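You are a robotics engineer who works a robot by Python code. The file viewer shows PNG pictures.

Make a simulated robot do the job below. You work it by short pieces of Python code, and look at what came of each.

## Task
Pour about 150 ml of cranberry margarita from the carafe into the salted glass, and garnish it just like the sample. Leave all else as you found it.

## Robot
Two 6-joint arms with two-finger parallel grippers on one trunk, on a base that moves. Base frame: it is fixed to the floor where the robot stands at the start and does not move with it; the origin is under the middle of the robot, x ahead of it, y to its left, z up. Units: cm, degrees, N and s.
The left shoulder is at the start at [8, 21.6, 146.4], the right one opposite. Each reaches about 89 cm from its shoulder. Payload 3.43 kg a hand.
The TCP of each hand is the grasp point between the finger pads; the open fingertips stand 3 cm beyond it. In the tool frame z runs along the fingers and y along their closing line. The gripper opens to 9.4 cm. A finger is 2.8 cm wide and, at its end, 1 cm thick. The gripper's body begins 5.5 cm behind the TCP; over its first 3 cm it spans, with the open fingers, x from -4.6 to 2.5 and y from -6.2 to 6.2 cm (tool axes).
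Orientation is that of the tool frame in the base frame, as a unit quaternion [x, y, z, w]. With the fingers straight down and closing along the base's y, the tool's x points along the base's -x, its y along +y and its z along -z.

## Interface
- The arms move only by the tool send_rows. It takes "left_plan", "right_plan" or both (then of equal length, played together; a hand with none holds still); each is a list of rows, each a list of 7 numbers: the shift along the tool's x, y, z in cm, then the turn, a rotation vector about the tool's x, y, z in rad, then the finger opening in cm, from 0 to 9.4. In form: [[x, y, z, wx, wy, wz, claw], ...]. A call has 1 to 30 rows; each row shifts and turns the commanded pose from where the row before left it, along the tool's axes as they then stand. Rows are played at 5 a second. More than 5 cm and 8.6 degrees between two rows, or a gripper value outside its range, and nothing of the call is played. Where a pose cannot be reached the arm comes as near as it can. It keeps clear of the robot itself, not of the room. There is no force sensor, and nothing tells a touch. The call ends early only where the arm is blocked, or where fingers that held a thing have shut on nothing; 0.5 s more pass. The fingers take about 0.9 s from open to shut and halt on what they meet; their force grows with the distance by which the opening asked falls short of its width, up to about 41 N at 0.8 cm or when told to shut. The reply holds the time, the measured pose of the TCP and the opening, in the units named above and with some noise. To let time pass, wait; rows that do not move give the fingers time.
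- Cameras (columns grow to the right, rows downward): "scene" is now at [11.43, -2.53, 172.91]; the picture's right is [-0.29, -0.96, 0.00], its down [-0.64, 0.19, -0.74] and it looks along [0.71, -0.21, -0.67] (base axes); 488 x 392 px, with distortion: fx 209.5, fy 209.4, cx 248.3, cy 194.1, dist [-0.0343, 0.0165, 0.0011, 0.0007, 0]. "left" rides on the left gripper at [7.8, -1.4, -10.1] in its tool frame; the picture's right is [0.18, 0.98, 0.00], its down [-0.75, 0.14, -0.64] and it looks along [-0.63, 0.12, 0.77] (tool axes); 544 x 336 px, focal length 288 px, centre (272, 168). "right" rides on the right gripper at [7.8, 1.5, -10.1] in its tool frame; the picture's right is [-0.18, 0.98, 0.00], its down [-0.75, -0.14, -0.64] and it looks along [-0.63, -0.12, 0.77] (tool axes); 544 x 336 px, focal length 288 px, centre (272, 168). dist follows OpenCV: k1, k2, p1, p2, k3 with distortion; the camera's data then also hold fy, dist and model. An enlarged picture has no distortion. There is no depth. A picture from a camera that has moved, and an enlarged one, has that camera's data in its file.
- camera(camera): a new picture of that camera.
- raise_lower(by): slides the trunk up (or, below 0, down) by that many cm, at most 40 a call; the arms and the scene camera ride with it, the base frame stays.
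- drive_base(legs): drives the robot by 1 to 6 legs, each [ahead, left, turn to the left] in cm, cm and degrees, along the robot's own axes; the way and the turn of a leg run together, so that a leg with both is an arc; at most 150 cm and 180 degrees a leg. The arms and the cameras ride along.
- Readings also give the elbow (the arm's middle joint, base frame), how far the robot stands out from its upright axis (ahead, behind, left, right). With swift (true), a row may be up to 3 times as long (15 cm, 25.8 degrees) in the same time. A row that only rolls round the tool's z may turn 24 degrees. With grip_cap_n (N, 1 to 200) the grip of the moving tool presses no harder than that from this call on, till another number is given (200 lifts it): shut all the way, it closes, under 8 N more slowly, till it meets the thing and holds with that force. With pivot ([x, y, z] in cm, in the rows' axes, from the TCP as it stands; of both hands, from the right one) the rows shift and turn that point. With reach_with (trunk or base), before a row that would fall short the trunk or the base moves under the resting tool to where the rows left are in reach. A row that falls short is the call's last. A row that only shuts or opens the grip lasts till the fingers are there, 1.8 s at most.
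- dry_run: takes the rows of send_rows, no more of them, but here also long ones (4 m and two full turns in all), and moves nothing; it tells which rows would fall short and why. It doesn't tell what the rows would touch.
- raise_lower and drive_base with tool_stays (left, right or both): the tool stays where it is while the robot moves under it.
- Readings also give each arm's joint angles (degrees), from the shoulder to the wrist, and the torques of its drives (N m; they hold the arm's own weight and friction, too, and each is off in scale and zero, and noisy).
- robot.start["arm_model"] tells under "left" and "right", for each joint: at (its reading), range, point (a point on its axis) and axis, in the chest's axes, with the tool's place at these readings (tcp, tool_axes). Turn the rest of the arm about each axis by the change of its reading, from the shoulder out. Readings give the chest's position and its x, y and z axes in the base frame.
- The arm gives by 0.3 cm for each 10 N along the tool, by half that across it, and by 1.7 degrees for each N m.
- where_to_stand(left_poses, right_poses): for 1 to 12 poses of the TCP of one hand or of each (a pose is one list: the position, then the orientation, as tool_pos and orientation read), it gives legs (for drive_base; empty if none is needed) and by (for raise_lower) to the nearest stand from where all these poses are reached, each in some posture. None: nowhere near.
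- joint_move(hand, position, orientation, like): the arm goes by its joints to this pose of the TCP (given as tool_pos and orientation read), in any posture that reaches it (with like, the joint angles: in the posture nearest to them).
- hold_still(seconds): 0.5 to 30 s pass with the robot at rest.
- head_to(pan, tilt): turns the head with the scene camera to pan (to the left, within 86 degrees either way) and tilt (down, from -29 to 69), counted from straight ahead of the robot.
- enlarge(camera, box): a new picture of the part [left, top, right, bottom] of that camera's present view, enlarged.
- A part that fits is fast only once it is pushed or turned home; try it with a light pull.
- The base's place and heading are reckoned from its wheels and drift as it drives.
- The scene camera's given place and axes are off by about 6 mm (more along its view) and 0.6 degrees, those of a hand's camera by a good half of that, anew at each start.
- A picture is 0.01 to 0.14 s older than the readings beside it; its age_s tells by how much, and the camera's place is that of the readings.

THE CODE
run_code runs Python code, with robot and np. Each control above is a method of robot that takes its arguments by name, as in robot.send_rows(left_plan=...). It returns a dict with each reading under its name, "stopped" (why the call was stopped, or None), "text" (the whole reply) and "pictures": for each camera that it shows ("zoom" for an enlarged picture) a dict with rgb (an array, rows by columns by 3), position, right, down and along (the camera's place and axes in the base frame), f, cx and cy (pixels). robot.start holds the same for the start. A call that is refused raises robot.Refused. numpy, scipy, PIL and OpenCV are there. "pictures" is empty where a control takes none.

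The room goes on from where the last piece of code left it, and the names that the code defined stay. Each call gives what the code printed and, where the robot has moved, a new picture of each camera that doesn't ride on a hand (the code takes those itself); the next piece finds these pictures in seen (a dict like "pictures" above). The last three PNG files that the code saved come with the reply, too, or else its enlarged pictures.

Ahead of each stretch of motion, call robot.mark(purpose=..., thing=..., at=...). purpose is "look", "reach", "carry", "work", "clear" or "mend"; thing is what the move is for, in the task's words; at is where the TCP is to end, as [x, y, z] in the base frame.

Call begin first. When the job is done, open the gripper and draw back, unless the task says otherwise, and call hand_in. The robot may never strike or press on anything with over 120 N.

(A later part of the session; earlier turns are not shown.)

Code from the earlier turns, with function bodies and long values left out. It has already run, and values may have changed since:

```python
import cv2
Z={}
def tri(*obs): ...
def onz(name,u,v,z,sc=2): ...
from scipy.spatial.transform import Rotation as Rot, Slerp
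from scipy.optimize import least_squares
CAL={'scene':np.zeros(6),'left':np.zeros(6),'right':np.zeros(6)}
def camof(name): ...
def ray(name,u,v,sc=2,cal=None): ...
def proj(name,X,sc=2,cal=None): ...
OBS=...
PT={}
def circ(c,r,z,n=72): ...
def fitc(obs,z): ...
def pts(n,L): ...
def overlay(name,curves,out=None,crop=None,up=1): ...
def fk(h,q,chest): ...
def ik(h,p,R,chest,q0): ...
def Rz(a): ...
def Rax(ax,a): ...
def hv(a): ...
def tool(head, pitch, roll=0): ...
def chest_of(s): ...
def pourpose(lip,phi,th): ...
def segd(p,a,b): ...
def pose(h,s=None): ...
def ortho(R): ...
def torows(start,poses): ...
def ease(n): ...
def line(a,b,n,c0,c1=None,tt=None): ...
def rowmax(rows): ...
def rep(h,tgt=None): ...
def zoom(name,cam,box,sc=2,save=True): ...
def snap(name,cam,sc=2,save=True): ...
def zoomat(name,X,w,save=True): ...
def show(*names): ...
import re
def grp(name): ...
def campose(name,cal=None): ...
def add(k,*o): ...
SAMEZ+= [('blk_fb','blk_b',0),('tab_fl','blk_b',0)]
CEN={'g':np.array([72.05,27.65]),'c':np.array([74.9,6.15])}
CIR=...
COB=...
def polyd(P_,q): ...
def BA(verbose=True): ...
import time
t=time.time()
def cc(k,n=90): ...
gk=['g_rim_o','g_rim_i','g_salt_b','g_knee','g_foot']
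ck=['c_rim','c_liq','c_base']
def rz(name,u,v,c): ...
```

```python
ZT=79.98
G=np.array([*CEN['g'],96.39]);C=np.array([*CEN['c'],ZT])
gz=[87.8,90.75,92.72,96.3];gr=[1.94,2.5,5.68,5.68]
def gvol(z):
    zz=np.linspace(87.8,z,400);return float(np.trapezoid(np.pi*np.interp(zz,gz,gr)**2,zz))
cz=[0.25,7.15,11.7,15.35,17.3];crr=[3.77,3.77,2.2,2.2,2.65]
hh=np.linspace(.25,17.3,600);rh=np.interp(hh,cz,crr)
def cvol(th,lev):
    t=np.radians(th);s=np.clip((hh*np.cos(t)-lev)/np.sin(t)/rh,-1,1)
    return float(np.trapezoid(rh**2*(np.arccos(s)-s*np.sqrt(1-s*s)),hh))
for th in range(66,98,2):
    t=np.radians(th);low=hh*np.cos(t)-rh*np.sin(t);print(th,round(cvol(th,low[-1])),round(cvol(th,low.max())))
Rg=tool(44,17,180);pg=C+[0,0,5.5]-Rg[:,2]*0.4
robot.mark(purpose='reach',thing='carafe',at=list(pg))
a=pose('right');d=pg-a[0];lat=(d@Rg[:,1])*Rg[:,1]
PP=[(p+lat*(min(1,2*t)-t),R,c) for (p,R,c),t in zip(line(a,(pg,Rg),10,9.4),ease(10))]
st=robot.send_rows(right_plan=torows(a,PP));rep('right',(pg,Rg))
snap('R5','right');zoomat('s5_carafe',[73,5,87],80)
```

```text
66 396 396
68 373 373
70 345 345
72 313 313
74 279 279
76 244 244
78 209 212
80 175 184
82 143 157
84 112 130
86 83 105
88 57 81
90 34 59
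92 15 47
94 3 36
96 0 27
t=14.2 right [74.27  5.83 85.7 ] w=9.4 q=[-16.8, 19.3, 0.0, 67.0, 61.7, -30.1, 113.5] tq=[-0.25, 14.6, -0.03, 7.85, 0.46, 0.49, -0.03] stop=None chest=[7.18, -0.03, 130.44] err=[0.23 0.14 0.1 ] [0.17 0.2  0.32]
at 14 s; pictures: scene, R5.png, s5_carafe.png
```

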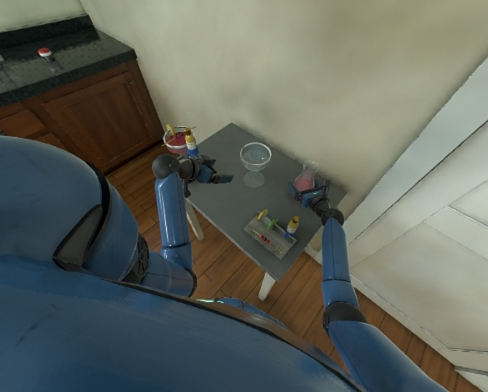

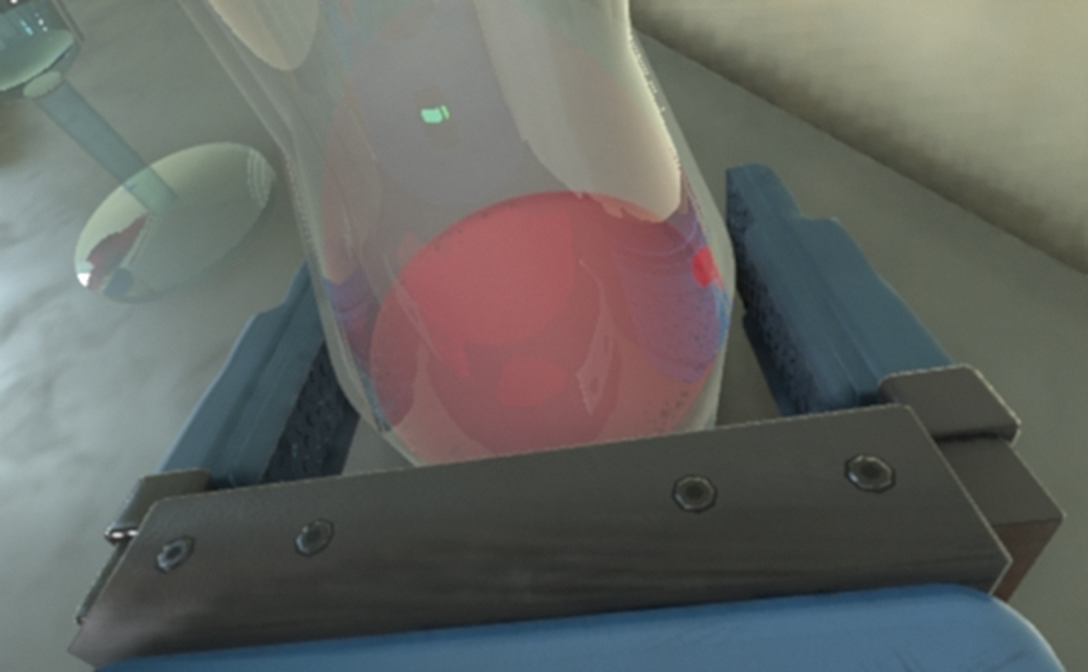

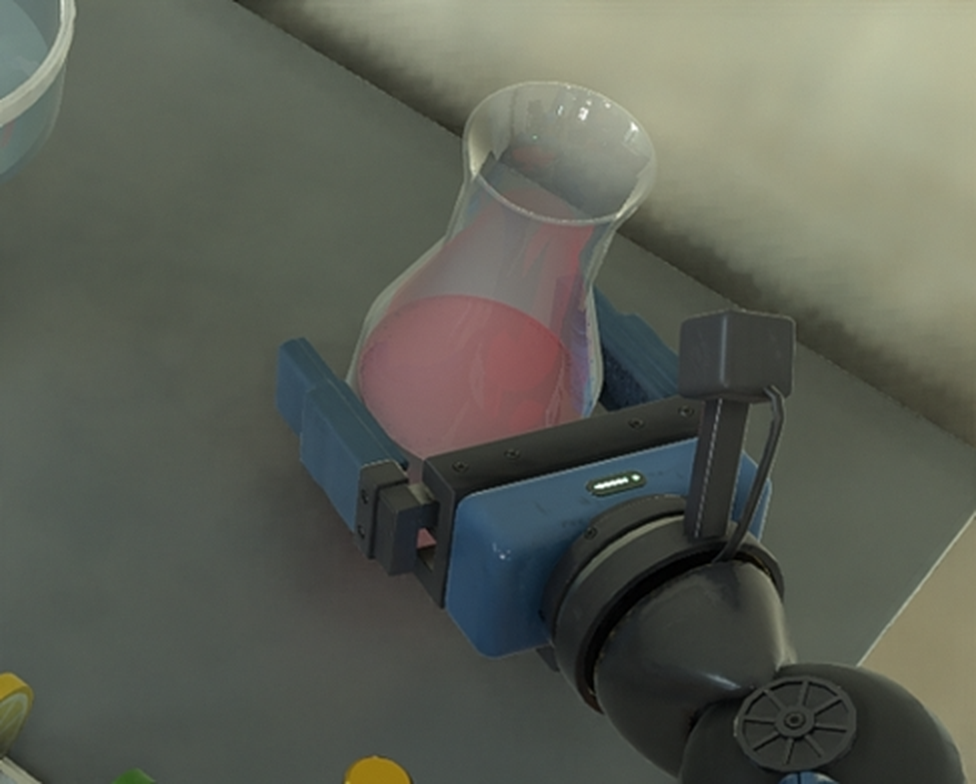

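```python
st=robot.send_rows(right_plan=[[0,0,0,0,0,0,0]],grip_cap_n=30);rep('right',(pg,Rg))
pg,Rg=pose('right');HD=44;BETA=70;PHI=122
lip0=C+[0,0,17.33]+hv(HD+BETA)*2.88
from scipy.interpolate import CubicSpline, PchipInterpolator
oz=[0,7.2,11.7,15.35,17.33];orr=[4,4,2.44,2.44,2.88]
CARAFE=np.concatenate([circ(C,np.interp(h,oz,orr),ZT+h,36) for h in np.linspace(0,17.33,30)])
CAR_T=(CARAFE-pg)@Rg
def box(x,y,z,n=7):
    return np.array([[a,b,c] for a in np.linspace(*x,n) for b in np.linspace(*y,n) for c in np.linspace(*z,n)])
HAND=np.concatenate([box((-4.6,2.5),(-6.3,6.3),(-12,-5.5)),box((-1.4,1.4),(-6,6),(-5.5,3)),box((6,10.5),(-3.5,3.5),(-13,-8.5))])
GL=np.concatenate([circ(G,r,z,72) for r,z in [(6.1,96.4),(6,94.5),(5.95,92.6),(4.3,91.5),(2.7,90.5),(2.2,87.6)]])
from scipy.spatial import cKDTree
GT=cKDTree(GL)
def lipat(th):
    back=np.interp(th,[60,72,78,90],[3.5,1.6,1.3,1.1]);h=np.interp(th,[60,72,78,90],[101,98.8,98.3,98.3])
    l=G-hv(PHI)*back;l[2]=h;return l
pe,Re=pourpose(lipat(70),PHI,70)
n=24;tt=ease(n)
kp=CubicSpline([0,.2,.45,.75,1],[pg,pg+[0.1,0.1,4.5],pg+[1.3,2.5,10.5],pe+[-1,-2.8,0.6],pe])
kth=PchipInterpolator([0,.12,.45,.75,1],[0,0,22,50,70])
PP=[];qq=np.array(st['right_joint angles']);ch=chest_of(st)
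for t in tt:
    ph=114+(PHI-114)*float(kth(t))/70;B=pourpose(G,ph,float(kth(t)))[1];a=kp(t);PP.append((a,B,0))
    qq,e=ik('right',a,B,ch,qq);P_=fk('right',qq,ch)[2];W=CAR_T@B.T+a
    print(round(float(kth(t))),a,qq,round(e,2),'carafe-glass',GT.query(W)[0].min().round(1),'hand-glass',GT.query(HAND@B.T+a)[0].min().round(1),'low',W[:,2].min().round(1),'arm-bottle',round(segd(PT['cap'],P_[4],P_[5]),1))
rr=torows((pg,Rg),PP);print(rowmax(rr),robot.dry_run(right_plan=rr)['text'])
zoom('l6_carafe','left',[0,0,243,150],save=False);overlay('l6_carafe',[cc(k) for k in ck])
```

```text
t=15.6 right [74.3   5.79 85.66] w=8.39 q=[-16.8, 19.4, 0.0, 66.8, 61.4, -30.0, 113.3] tq=[-0.08, 14.84, 0.14, 7.02, 0.36, 0.24, 0.03] stop=None chest=[7.14, -0.04, 130.44] err=[0.26 0.1  0.06] [-0.27  0.02  0.39]
0 [74.27  5.71 85.97] [-16.7   19.57   0.    67.11  60.83 -30.36 113.95] 0.0 carafe-glass 12.7 hand-glass 11.0 low 80.3 arm-bottle 12.5
0 [74.24  5.64 86.42] [-16.62  19.34   0.    68.28  59.52 -30.89 115.47] 0.0 carafe-glass 12.6 hand-glass 10.8 low 80.7 arm-bottle 12.6
0 [74.23  5.59 87.03] [-16.57  19.12   0.    69.72  57.85 -31.57 117.42] 0.0 carafe-glass 12.5 hand-glass 10.5 low 81.3 arm-bottle 12.7
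0 [74.24  5.6  87.81] [-16.57  18.96   0.    71.37  55.85 -32.39 119.78] 0.0 carafe-glass 12.2 hand-glass 10.2 low 82.1 arm-bottle 12.7
0 [74.28  5.67 88.77] [-16.66  18.91   0.    73.21  53.34 -33.36 122.49] 0.0 carafe-glass 11.9 hand-glass 9.7 low 83.1 arm-bottle 12.8
2 [74.37  5.84 89.87] [-16.94  19.02   0.    75.32  49.56 -34.6  125.41] 0.0 carafe-glass 11.6 hand-glass 9.3 low 84.1 arm-bottle 12.8
4 [74.51  6.1  91.1 ] [-17.44  19.36   0.    77.54  44.74 -36.16 128.19] 0.0 carafe-glass 11.2 hand-glass 8.8 low 85.1 arm-bottle 12.9
8 [74.7   6.48 92.4 ] [-18.15  19.97   0.    79.66  39.3  -38.02 130.47] 0.0 carafe-glass 10.8 hand-glass 8.4 low 86.2 arm-bottle 13.1
12 [74.94  6.96 93.71] [-19.08  20.85   0.    81.47  33.73 -40.04 132.01] 0.0 carafe-glass 10.3 hand-glass 8.0 low 87.3 arm-bottle 13.3
17 [75.23  7.55 94.96] [-20.15  21.97   0.    82.77  28.43 -41.99 132.75] 0.0 carafe-glass 9.6 hand-glass 7.6 low 88.3 arm-bottle 13.5
22 [75.57  8.22 96.07] [-21.31  23.26   0.    83.42  23.74 -43.63 132.87] 0.0 carafe-glass 9.0 hand-glass 7.0 low 89.3 arm-bottle 13.6
26 [75.94  8.97 96.96] [-22.52  24.65   0.    83.42  19.46 -44.83 132.46] 0.0 carafe-glass 8.3 hand-glass 6.6 low 90.0 arm-bottle 13.7
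31 [76.33  9.76 97.64] [-23.84  26.06   0.    82.89  15.11 -45.6  131.43] 0.0 carafe-glass 7.7 hand-glass 6.1 low 90.6 arm-bottle 13.6
37 [76.73 10.58 98.11] [-25.19  27.43   0.    81.91  10.8  -45.93 130.03] 0.0 carafe-glass 7.0 hand-glass 5.8 low 91.1 arm-bottle 13.4
42 [77.12 11.38 98.42] [-26.51  28.73   0.    80.58   6.65 -45.82 128.5 ] 0.0 carafe-glass 6.3 hand-glass 5.5 low 91.4 arm-bottle 13.2
47 [77.48 12.15 98.58] [-27.74  29.9    0.    79.01   2.79 -45.35 127.06] 0.0 carafe-glass 5.7 hand-glass 5.3 low 91.7 arm-bottle 13.0
51 [77.8  12.85 98.63] [-28.83  30.94   0.    77.34  -0.69 -44.64 125.87] 0.0 carafe-glass 5.0 hand-glass 5.2 low 91.8 arm-bottle 12.8
55 [78.07 13.49 98.6 ] [-29.79  31.83   0.    75.67  -3.88 -43.79 124.89] 0.0 carafe-glass 4.3 hand-glass 5.1 low 92.0 arm-bottle 12.5
59 [78.29 14.03 98.52] [-30.63  32.57   0.    74.1   -6.82 -42.9  124.09] 0.0 carafe-glass 3.8 hand-glass 5.0 low 92.0 arm-bottle 12.3
62 [78.45 14.49 98.41] [-31.35  33.15   0.    72.71  -9.48 -42.03 123.46] 0.0 carafe-glass 3.2 hand-glass 5.0 low 92.1 arm-bottle 12.1
65 [78.57 14.85 98.3 ] [-31.94  33.59   0.    71.53 -11.82 -41.25 122.98] 0.0 carafe-glass 2.7 hand-glass 5.0 low 92.1 arm-bottle 12.0
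67 [78.65 15.12 98.19] [-32.41  33.9    0.    70.6  -13.81 -40.59 122.62] 0.0 carafe-glass 2.2 hand-glass 4.9 low 92.2 arm-bottle 11.8
69 [78.69 15.32 98.09] [-32.78  34.11   0.    69.91 -15.4  -40.07 122.36] 0.0 carafe-glass 1.9 hand-glass 4.5 low 92.2 arm-bottle 11.7
70 [78.71 15.45 98.02] [-33.04  34.23   0.    69.44 -16.58 -39.7  122.18] 0.0 carafe-glass 1.6 hand-glass 4.2 low 92.2 arm-bottle 11.7
(np.float64(1.42), np.float64(5.39)) every row is in reach
at 16 s; pictures: scene, ov_l6_carafe.png
```

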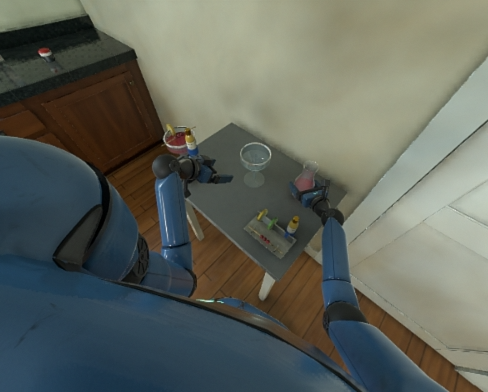

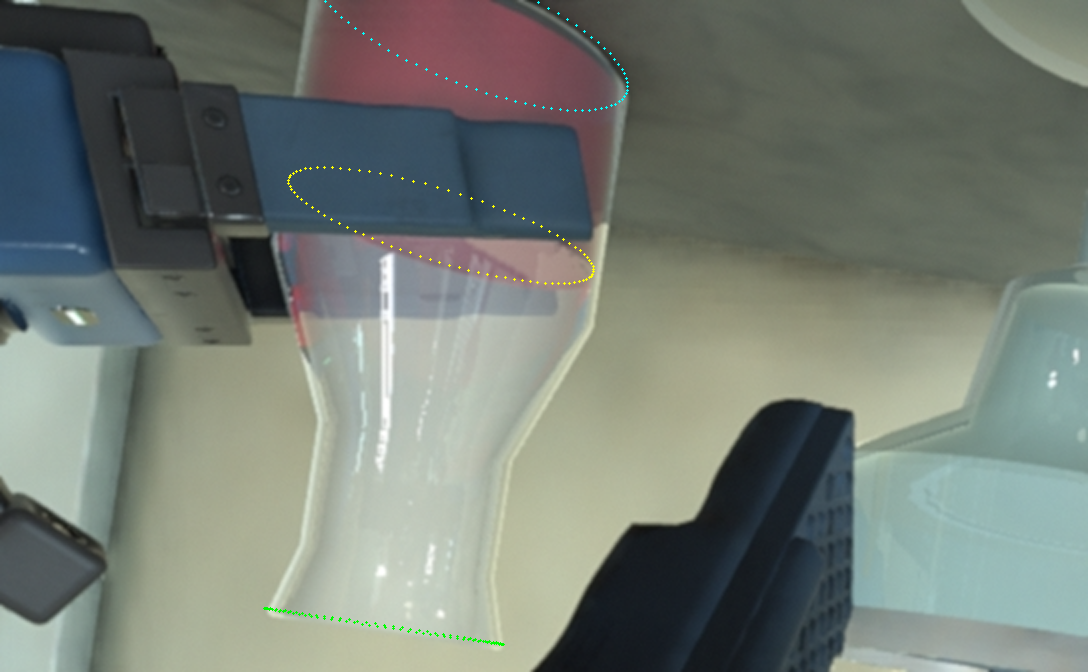

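```python
r=robot.camera(camera='right');print(r['text']);snap('R6','right');zoomat('s6_carafe',[73,5,87],80)
```

```text
taken
at 16 s; pictures: R6.png, s6_carafe.png
```

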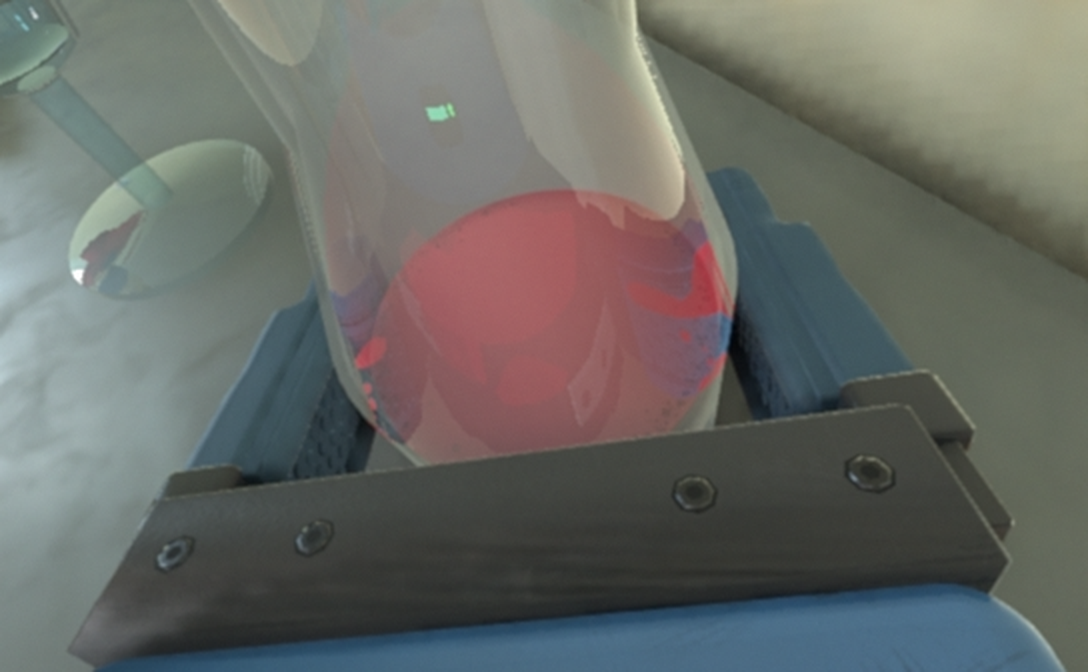

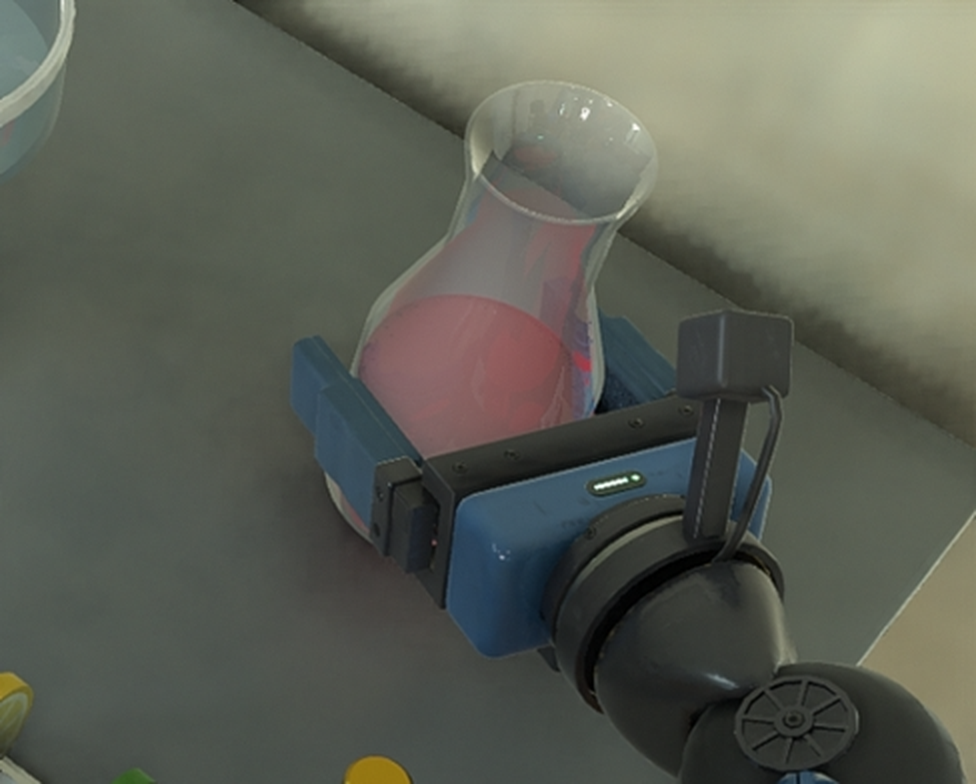

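```python
robot.mark(purpose='carry',thing='carafe',at=list(pe))
st=robot.send_rows(right_plan=rr[:7]);rep('right',PP[6])
RIM_T=(circ(C,2.88,ZT+17.33,60)-pg)@Rg;BASE_T=(circ(C,4,ZT,60)-pg)@Rg;SH_T=(circ(C,4,ZT+7.2,60)-pg)@Rg
def held(h,*T):
    p,R=pose(h);return [t@R.T+p for t in T]
zoomat('l7_carafe',[74.5,6.5,93],320,save=False);overlay('l7_carafe',held('right',RIM_T,BASE_T,SH_T))
zoomat('s7_carafe',[74.5,6.5,93],80,save=False);overlay('s7_carafe',held('right',RIM_T,BASE_T,SH_T))
```

```text
t=17.4 right [74.41  6.02 90.93] w=8.39 q=[-17.5, 18.8, 0.0, 78.1, 44.4, -35.9, 128.9] tq=[-0.03, 17.86, 0.03, 9.76, 1.04, 1.5, -0.13] stop=None chest=[7.41, 0.06, 130.42] err=[-0.1  -0.08 -0.17] [ 0.1   0.39 -0.34]
at 17 s; pictures: scene, ov_l7_carafe.png, ov_s7_carafe.png
```

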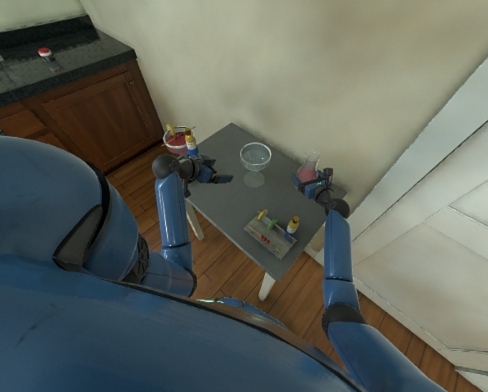

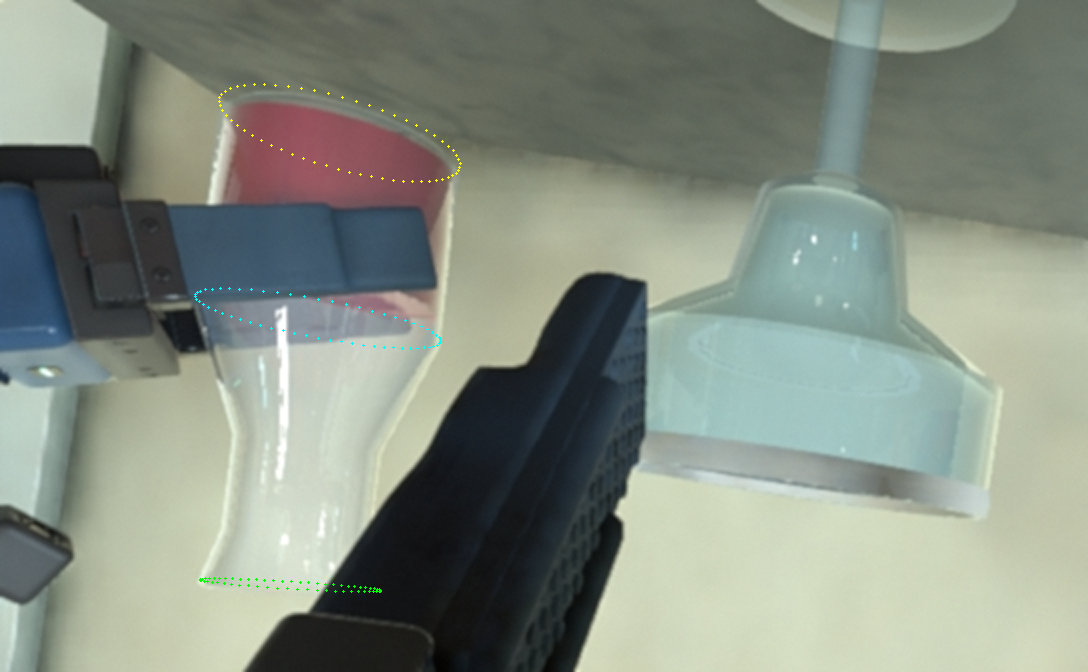

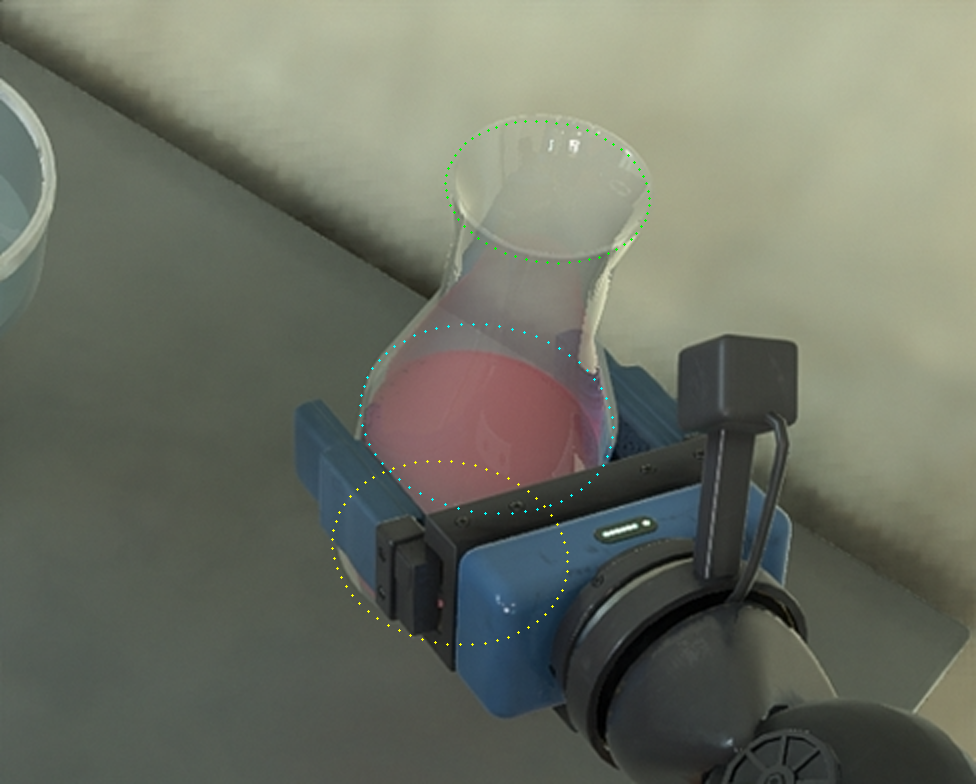

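```python
st=robot.send_rows(right_plan=rr[7:]);rep('right',PP[-1])
zoomat('l8_glass',[71.4,27.3,95],280,save=False);overlay('l8_glass',held('right',RIM_T,BASE_T,SH_T)+[cc('g_rim_o')])
zoomat('s8_glass',[75,21,97],100,save=False);overlay('s8_glass',held('right',RIM_T,BASE_T,SH_T)+[cc('g_rim_o')])
AX_T=Rg.T@[0,0,1]
def tilt(): return np.degrees(np.arccos((pose('right')[1]@AX_T)[2]))
def lipnow():
    W=held('right',RIM_T)[0];return W[W[:,2].argmin()]
print(tilt(),lipnow()-G)
```

```text
t=21.6 right [78.41 15.32 98.12] w=8.39 q=[-33.1, 33.5, 0.0, 71.0, -16.1, -40.5, 122.0] tq=[-0.24, 22.85, 0.34, 9.83, -0.24, 1.86, -0.03] stop=None chest=[7.43, 0.05, 130.42] err=[-0.3  -0.13  0.1 ] [ 0.19  0.34 -0.03]
69.65826033282546 [ 0.73 -1.76  2.94]
at 22 s; pictures: scene, ov_l8_glass.png, ov_s8_glass.png
```

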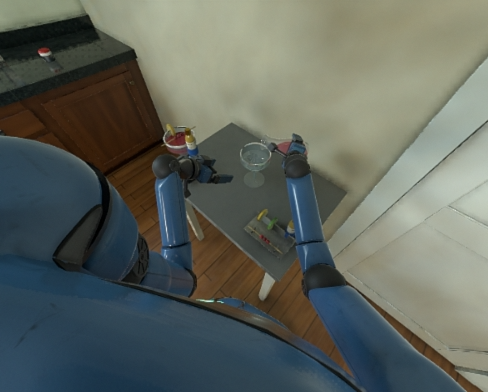

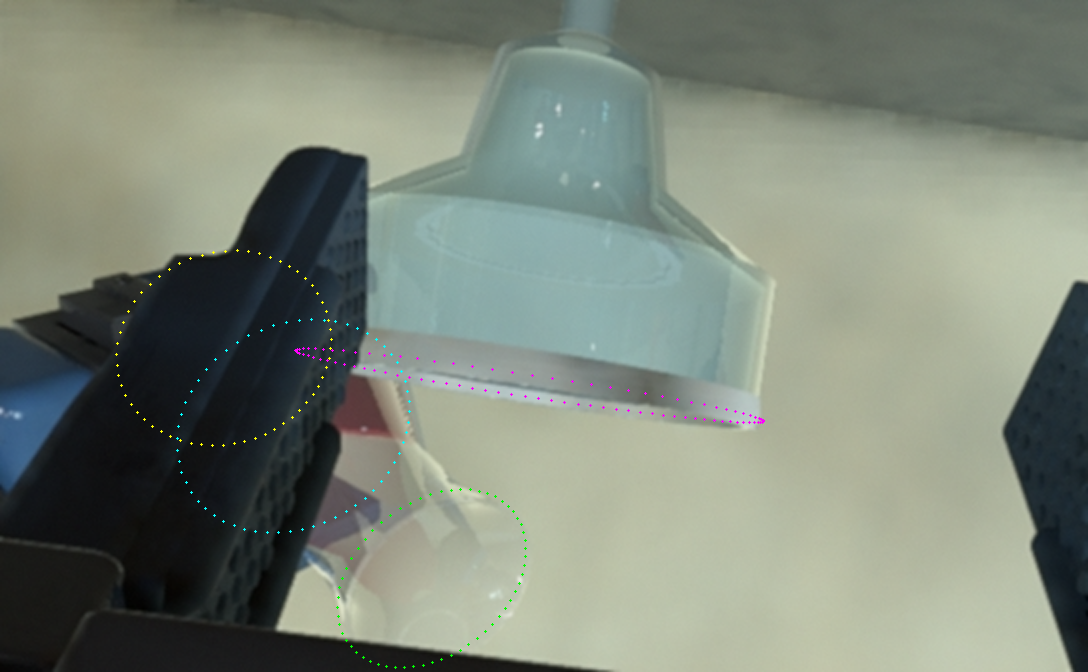

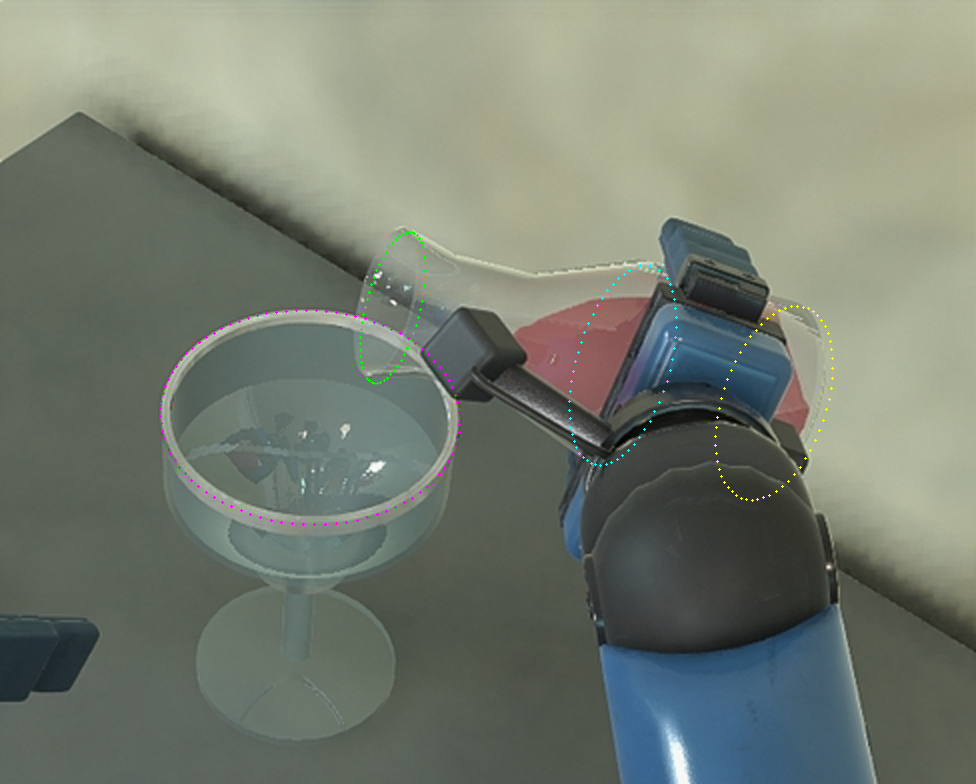

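```python
def tiltrows(a,b,n):
    PP=[(*pourpose(lipat(t),PHI,t),0) for t in np.linspace(a,b,n+1)[1:]]
    print('min clear',min(GT.query(CAR_T@B.T+p)[0].min() for p,B,_ in PP).round(2))
    return torows(pourpose(lipat(a),PHI,a),PP),PP[-1]
rr,last=tiltrows(70,82,18)
robot.mark(purpose='work',thing='pour cranberry margarita from the carafe into the salted glass',at=list(pourpose(lipat(86),PHI,86)[0]))
st=robot.send_rows(right_plan=rr);rep('right',last);print(tilt(),lipnow()-G)
LB=[150,45,340,162]
zoom('l9a','left',LB)
st=robot.hold_still(seconds=1.0)
zoom('l9b','left',LB);zoomat('s9_glass',[73,24,96],90)
```

```text
min clear 1.35
t=26.1 right [78.31 15.76 99.69] w=8.39 q=[-35.4, 33.9, 0.0, 71.5, -26.7, -41.5, 119.9] tq=[-0.58, 21.83, -0.03, 9.68, -0.45, 1.59, -0.04] stop=None chest=[7.43, 0.05, 130.42] err=[-0.02 -0.29  0.02] [0.2  0.27 0.02]
81.68271666845823 [ 0.62 -1.34  1.99]
at 28 s; pictures: scene, l9a.png, l9b.png, s9_glass.png
```

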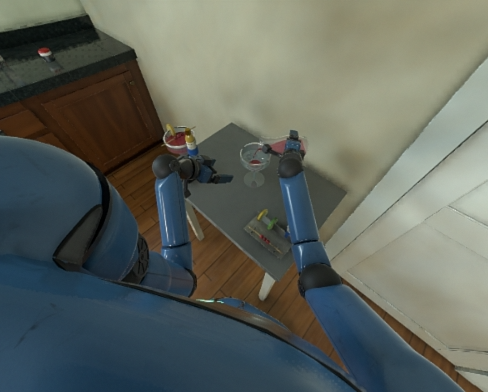

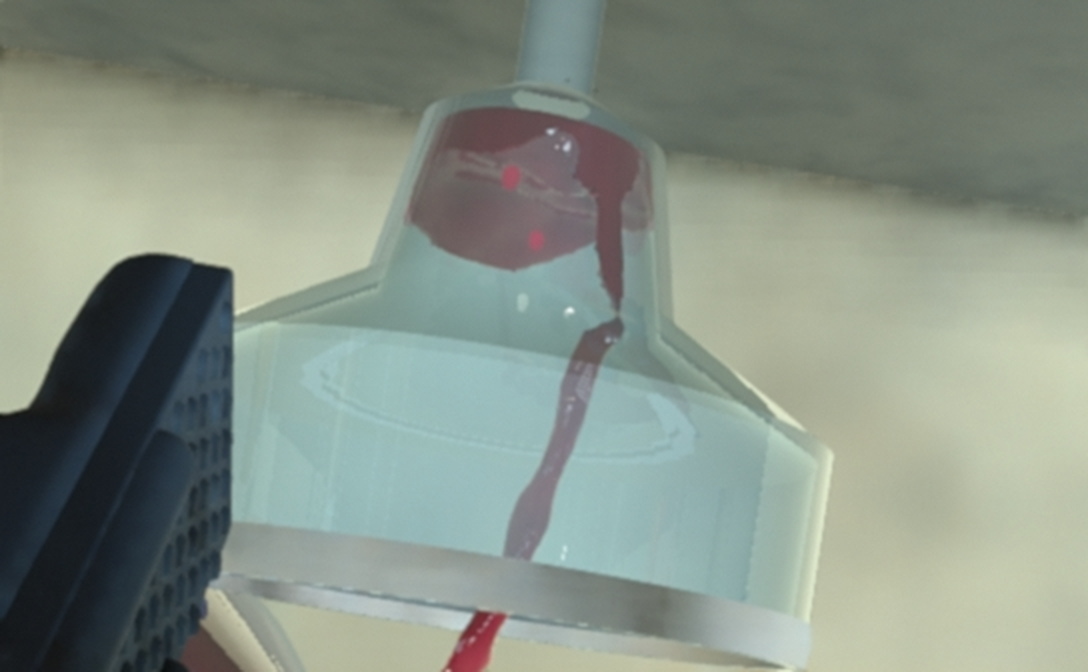

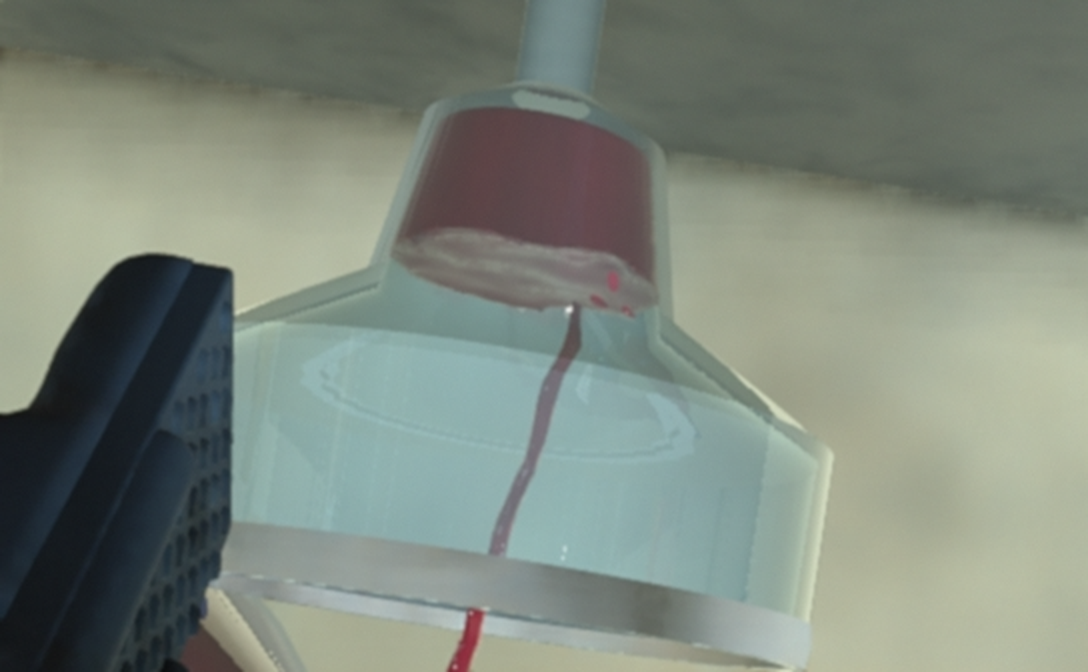

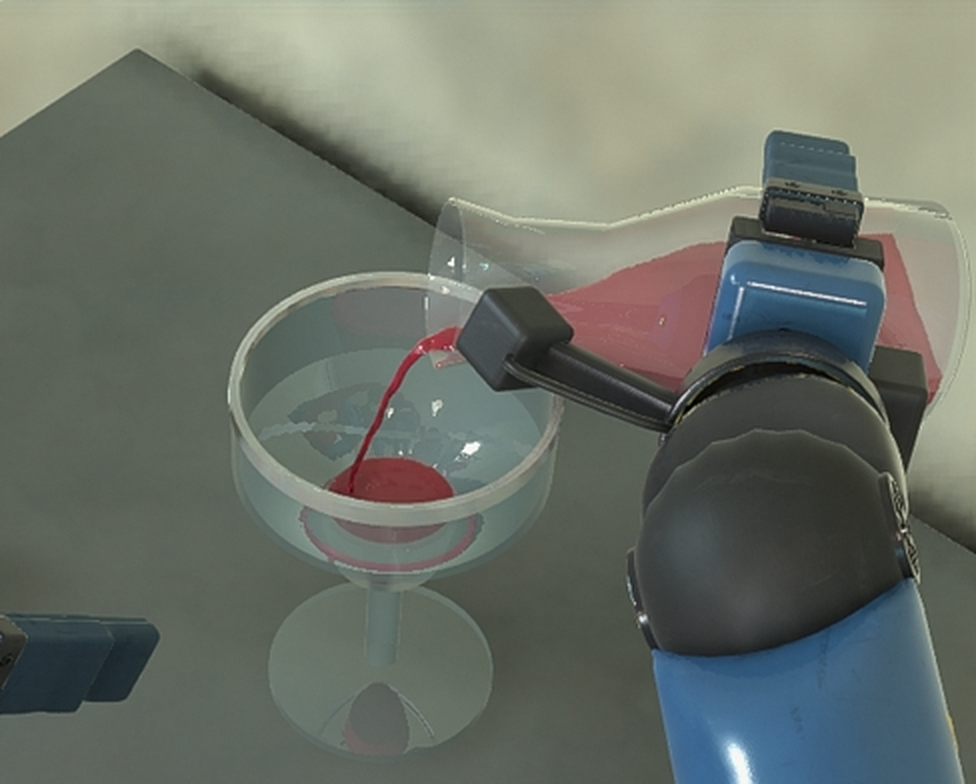

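```python
def level(name):
    im=Z[name]['rgb'].astype(float);red=cv2.GaussianBlur(im[...,0]-im[...,1],(0,0),1)>6
    o,_=campose(name);a0=np.degrees(np.arctan2(*(G[:2]-o[:2])[::-1]));res=[]
    zs=np.arange(88.5,95,0.01);rs=np.interp(zs,gz,gr)
    for da in [-40,-25,-10,30,45,60,75,90]:
        X=G*[1,1,0]+rs[:,None]*hv(a0+da)+zs[:,None]*[0,0,1];U=np.round(proj(name,X,sc=1)).astype(int)
        m=red[np.clip(U[:,1],0,335),np.clip(U[:,0],0,543)].astype(float)
        res.append(zs[np.argmax(np.cumsum(m-.5))])
    z=float(np.median(res));return round(z,2),round(gvol(z)),np.array(res)
print(level('l9b'))
zoom('l9c','left',LB,save=False);print(level('l9c'))
cur=pourpose(lipat(82),PHI,82)
def lipat(th):
    back=np.interp(th,[60,72,82,86,95],[3.5,1.6,1.233,2.1,2.1]);h=np.interp(th,[60,72,78,90],[101,98.8,98.3,98.3])
    l=G-hv(PHI)*back;l[2]=h;return l
rr,last=tiltrows(82,86,10)
st=robot.send_rows(right_plan=rr);print(st['time_s'],tilt(),lipnow()-G)
zoom('l10a','left',LB);print(level('l10a'))
st=robot.hold_still(seconds=1.0)
zoom('l10b','left',LB);print(st['time_s'],level('l10b'));zoomat('s10_glass',[73,24,96],90)
```

```text
(89.38, 22, array([89.58, 89.18, 89.15, 89.66, 89.92, 89.57, 88.5 , 88.5 ]))
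(90.15, 35, array([90.34, 90.05, 90.52, 89.96, 90.25, 90.59, 88.5 , 88.5 ]))
min clear 1.72
34.1 85.74350040927742 [ 0.89 -2.08  1.9 ]
(90.41, 39, array([90.68, 90.55, 90.44, 90.33, 90.37, 90.99, 88.51, 88.5 ]))
35.5 (90.73, 45, array([90.97, 90.9 , 91.49, 90.55, 90.9 , 90.44, 88.5 , 88.5 ]))
at 36 s; pictures: scene, l10a.png, l10b.png, s10_glass.png
```

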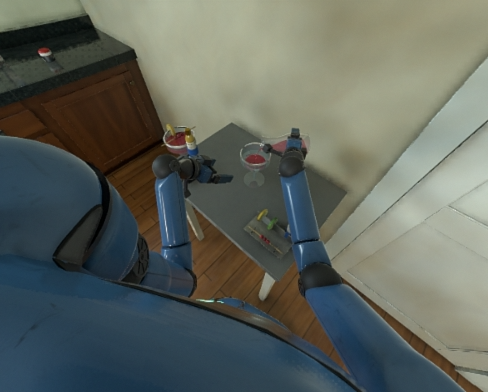

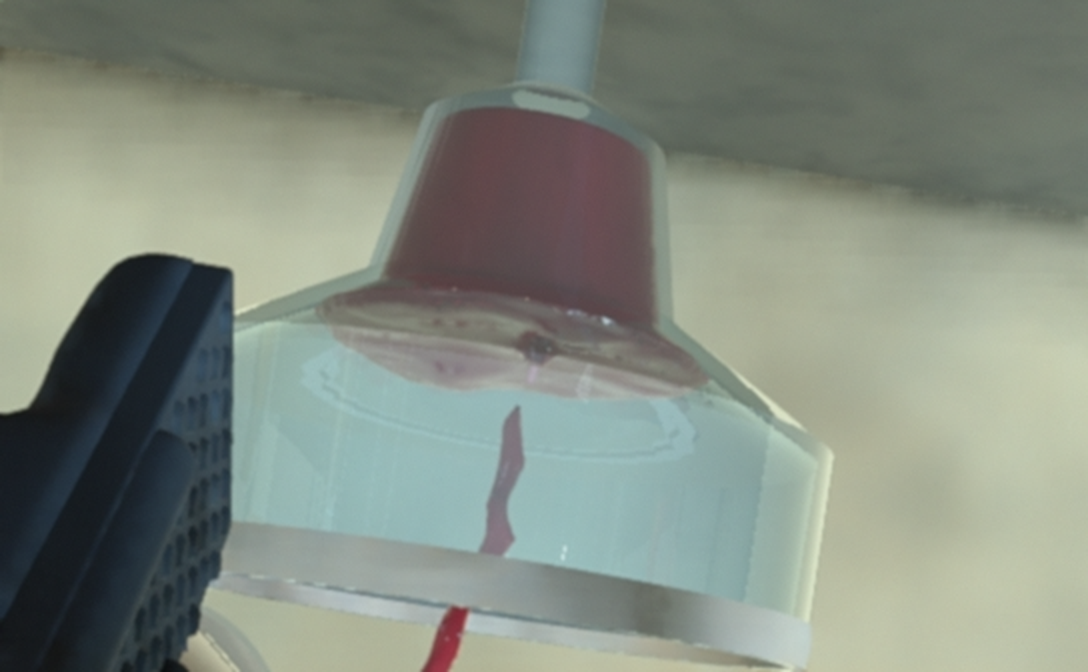

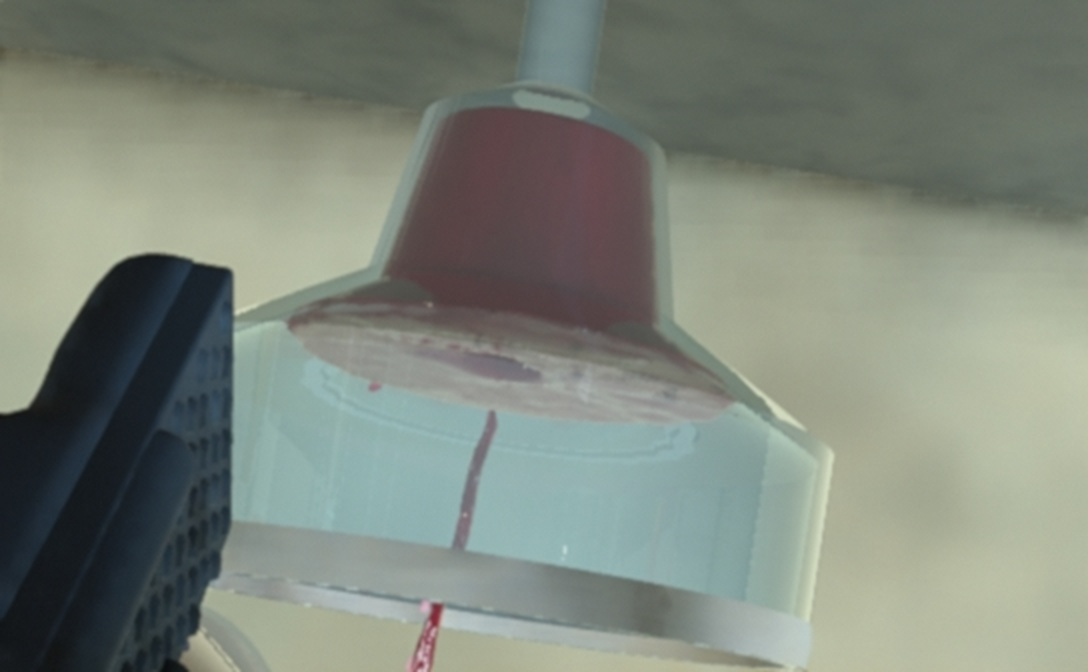

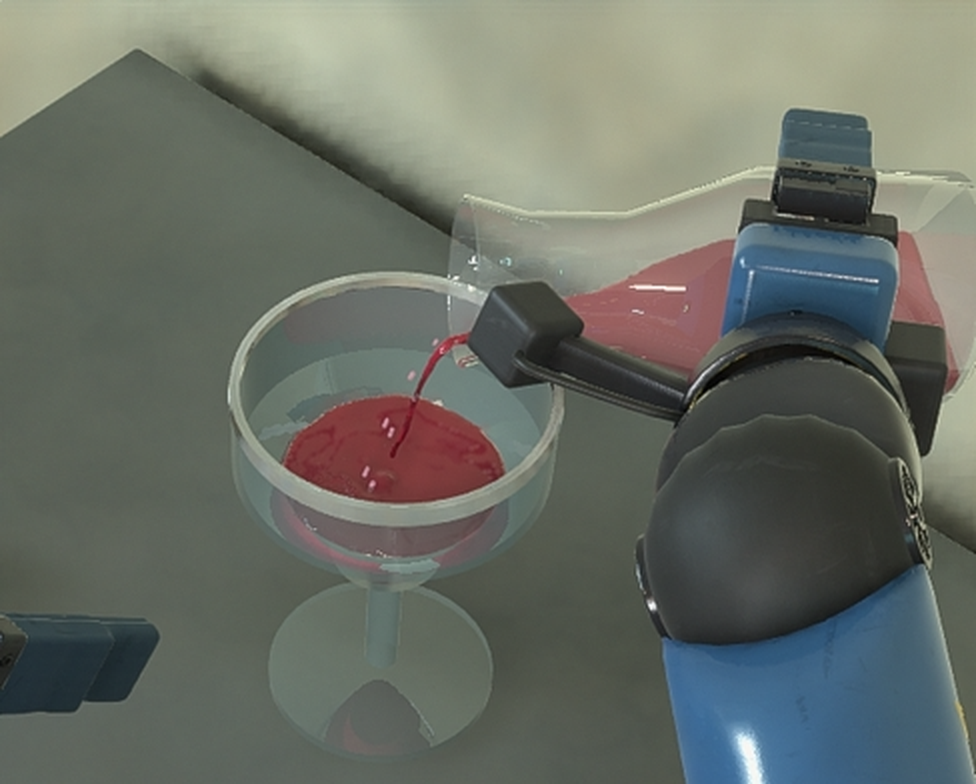

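```python
def level(name):
    sc_=camof(name)=='scene'
    im=Z[name]['rgb'].astype(float);red=cv2.GaussianBlur(im[...,0]-im[...,1],(0,0),1)>(30 if sc_ else -16)
    o,_=campose(name);a0=np.degrees(np.arctan2(*(G[:2]-o[:2])[::-1]));res=[]
    zs=np.arange(90.8,95,0.01);rs=np.interp(zs,gz,gr)
    for da in ([-60,-40,-20,20,40,60] if sc_ else [-40,-25,-10,15,30,45,60,75]):
        X=G*[1,1,0]+rs[:,None]*hv(a0+da)+zs[:,None]*[0,0,1];U=np.round(proj(name,X,sc=1)).astype(int)
        m=red[np.clip(U[:,1],0,red.shape[0]-1),np.clip(U[:,0],0,red.shape[1]-1)].astype(float)
        res.append(zs[np.argmax(np.cumsum(m-.5))])
    z=float(np.median(res));return round(z,2),round(gvol(z)),np.array(res)
SB=[222,130,302,194]
zoom('l10c','left',LB,save=False);zoom('s10c','scene',SB,save=False);print(level('l10c'),level('s10c'))
rr,last=tiltrows(86,90.5,10)
st=robot.send_rows(right_plan=rr);print(st['time_s'],tilt(),lipnow()-G)
st=robot.hold_still(seconds=1.0)
zoom('l11b','left',LB);zoom('s11b','scene',SB);print(st['time_s'],level('l11b'),level('s11b'))
```

```text
(92.2, 109, array([92.2 , 92.22, 92.2 , 92.2 , 92.18, 92.23, 92.16, 92.11])) (92.01, 96, array([92.01, 92.01, 94.81, 92.  , 92.  , 91.96]))
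min clear 2.1
42.5 90.12627542738156 [ 0.92 -1.92  1.9 ]
43.6 (92.69, 151, array([92.67, 92.79, 92.7 , 92.7 , 92.72, 92.66, 92.66, 92.58])) (92.47, 131, array([92.45, 92.42, 92.44, 92.49, 92.51, 92.5 ]))
at 44 s; pictures: scene, l11b.png, s11b.png
```

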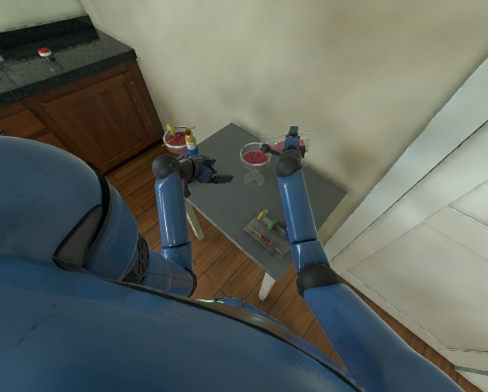

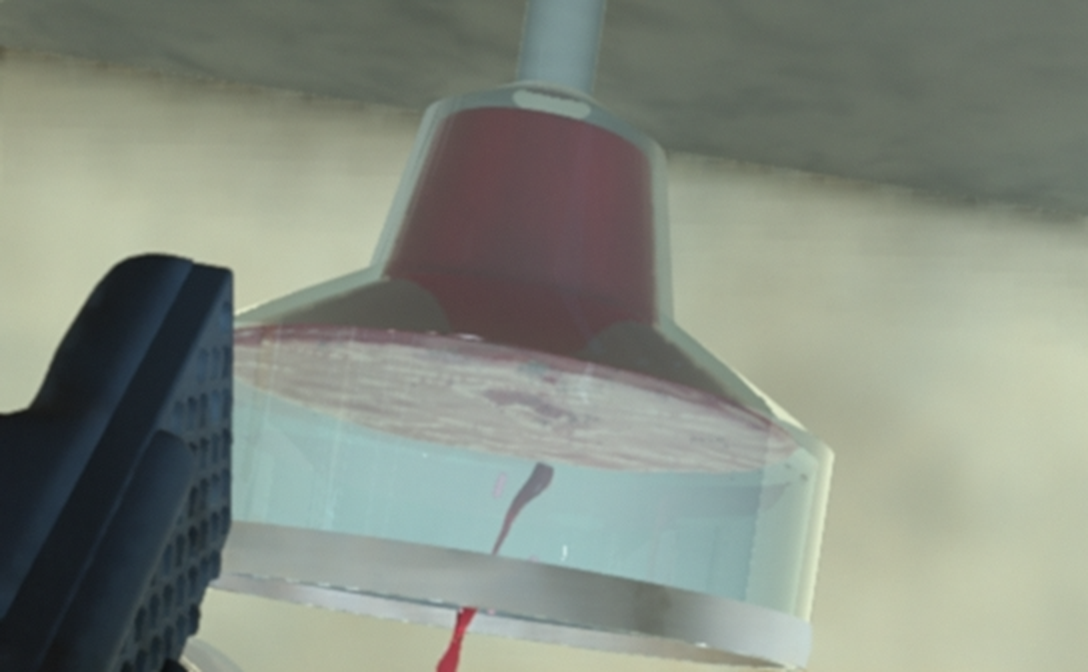

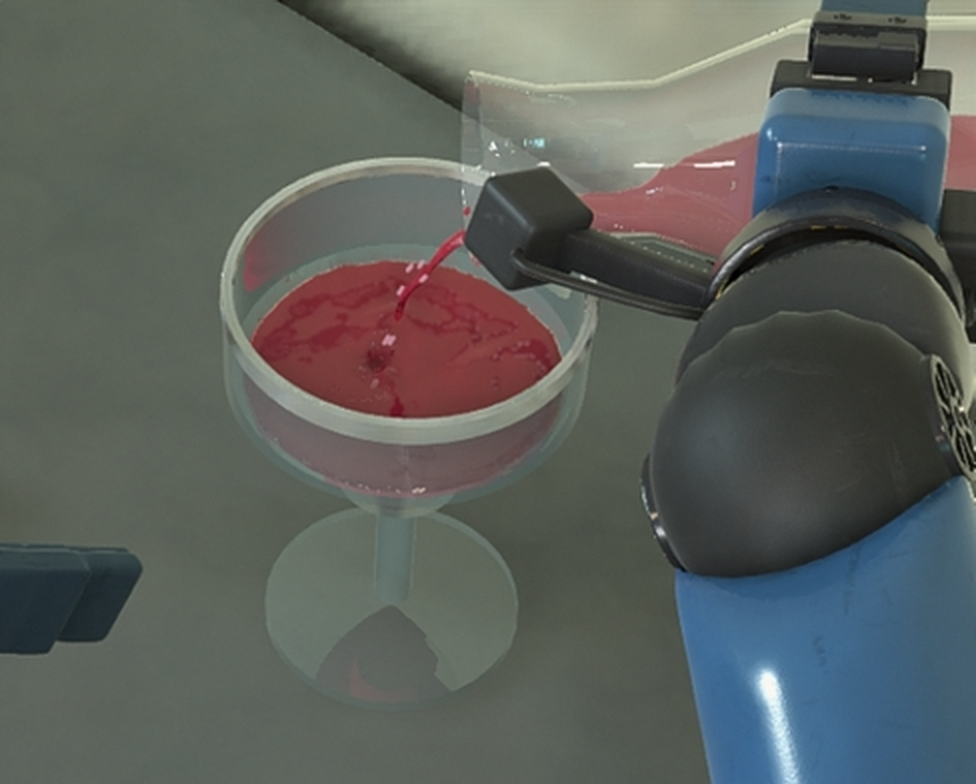

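```python
zoom('l11c','left',LB);zoom('s11c','scene',SB);print(level('l11c'),level('s11c'))
overlay('s11c',[cc('g_knee'),cc('g_rim_o')])
```

```text
(92.89, 171, array([92.91, 92.87, 92.87, 92.87, 92.85, 92.9 , 92.9 , 93.4 ])) (92.65, 147, array([92.62, 92.51, 92.67, 92.67, 92.62, 92.67]))
at 48 s; pictures: l11c.png, s11c.png, ov_s11c.png
```

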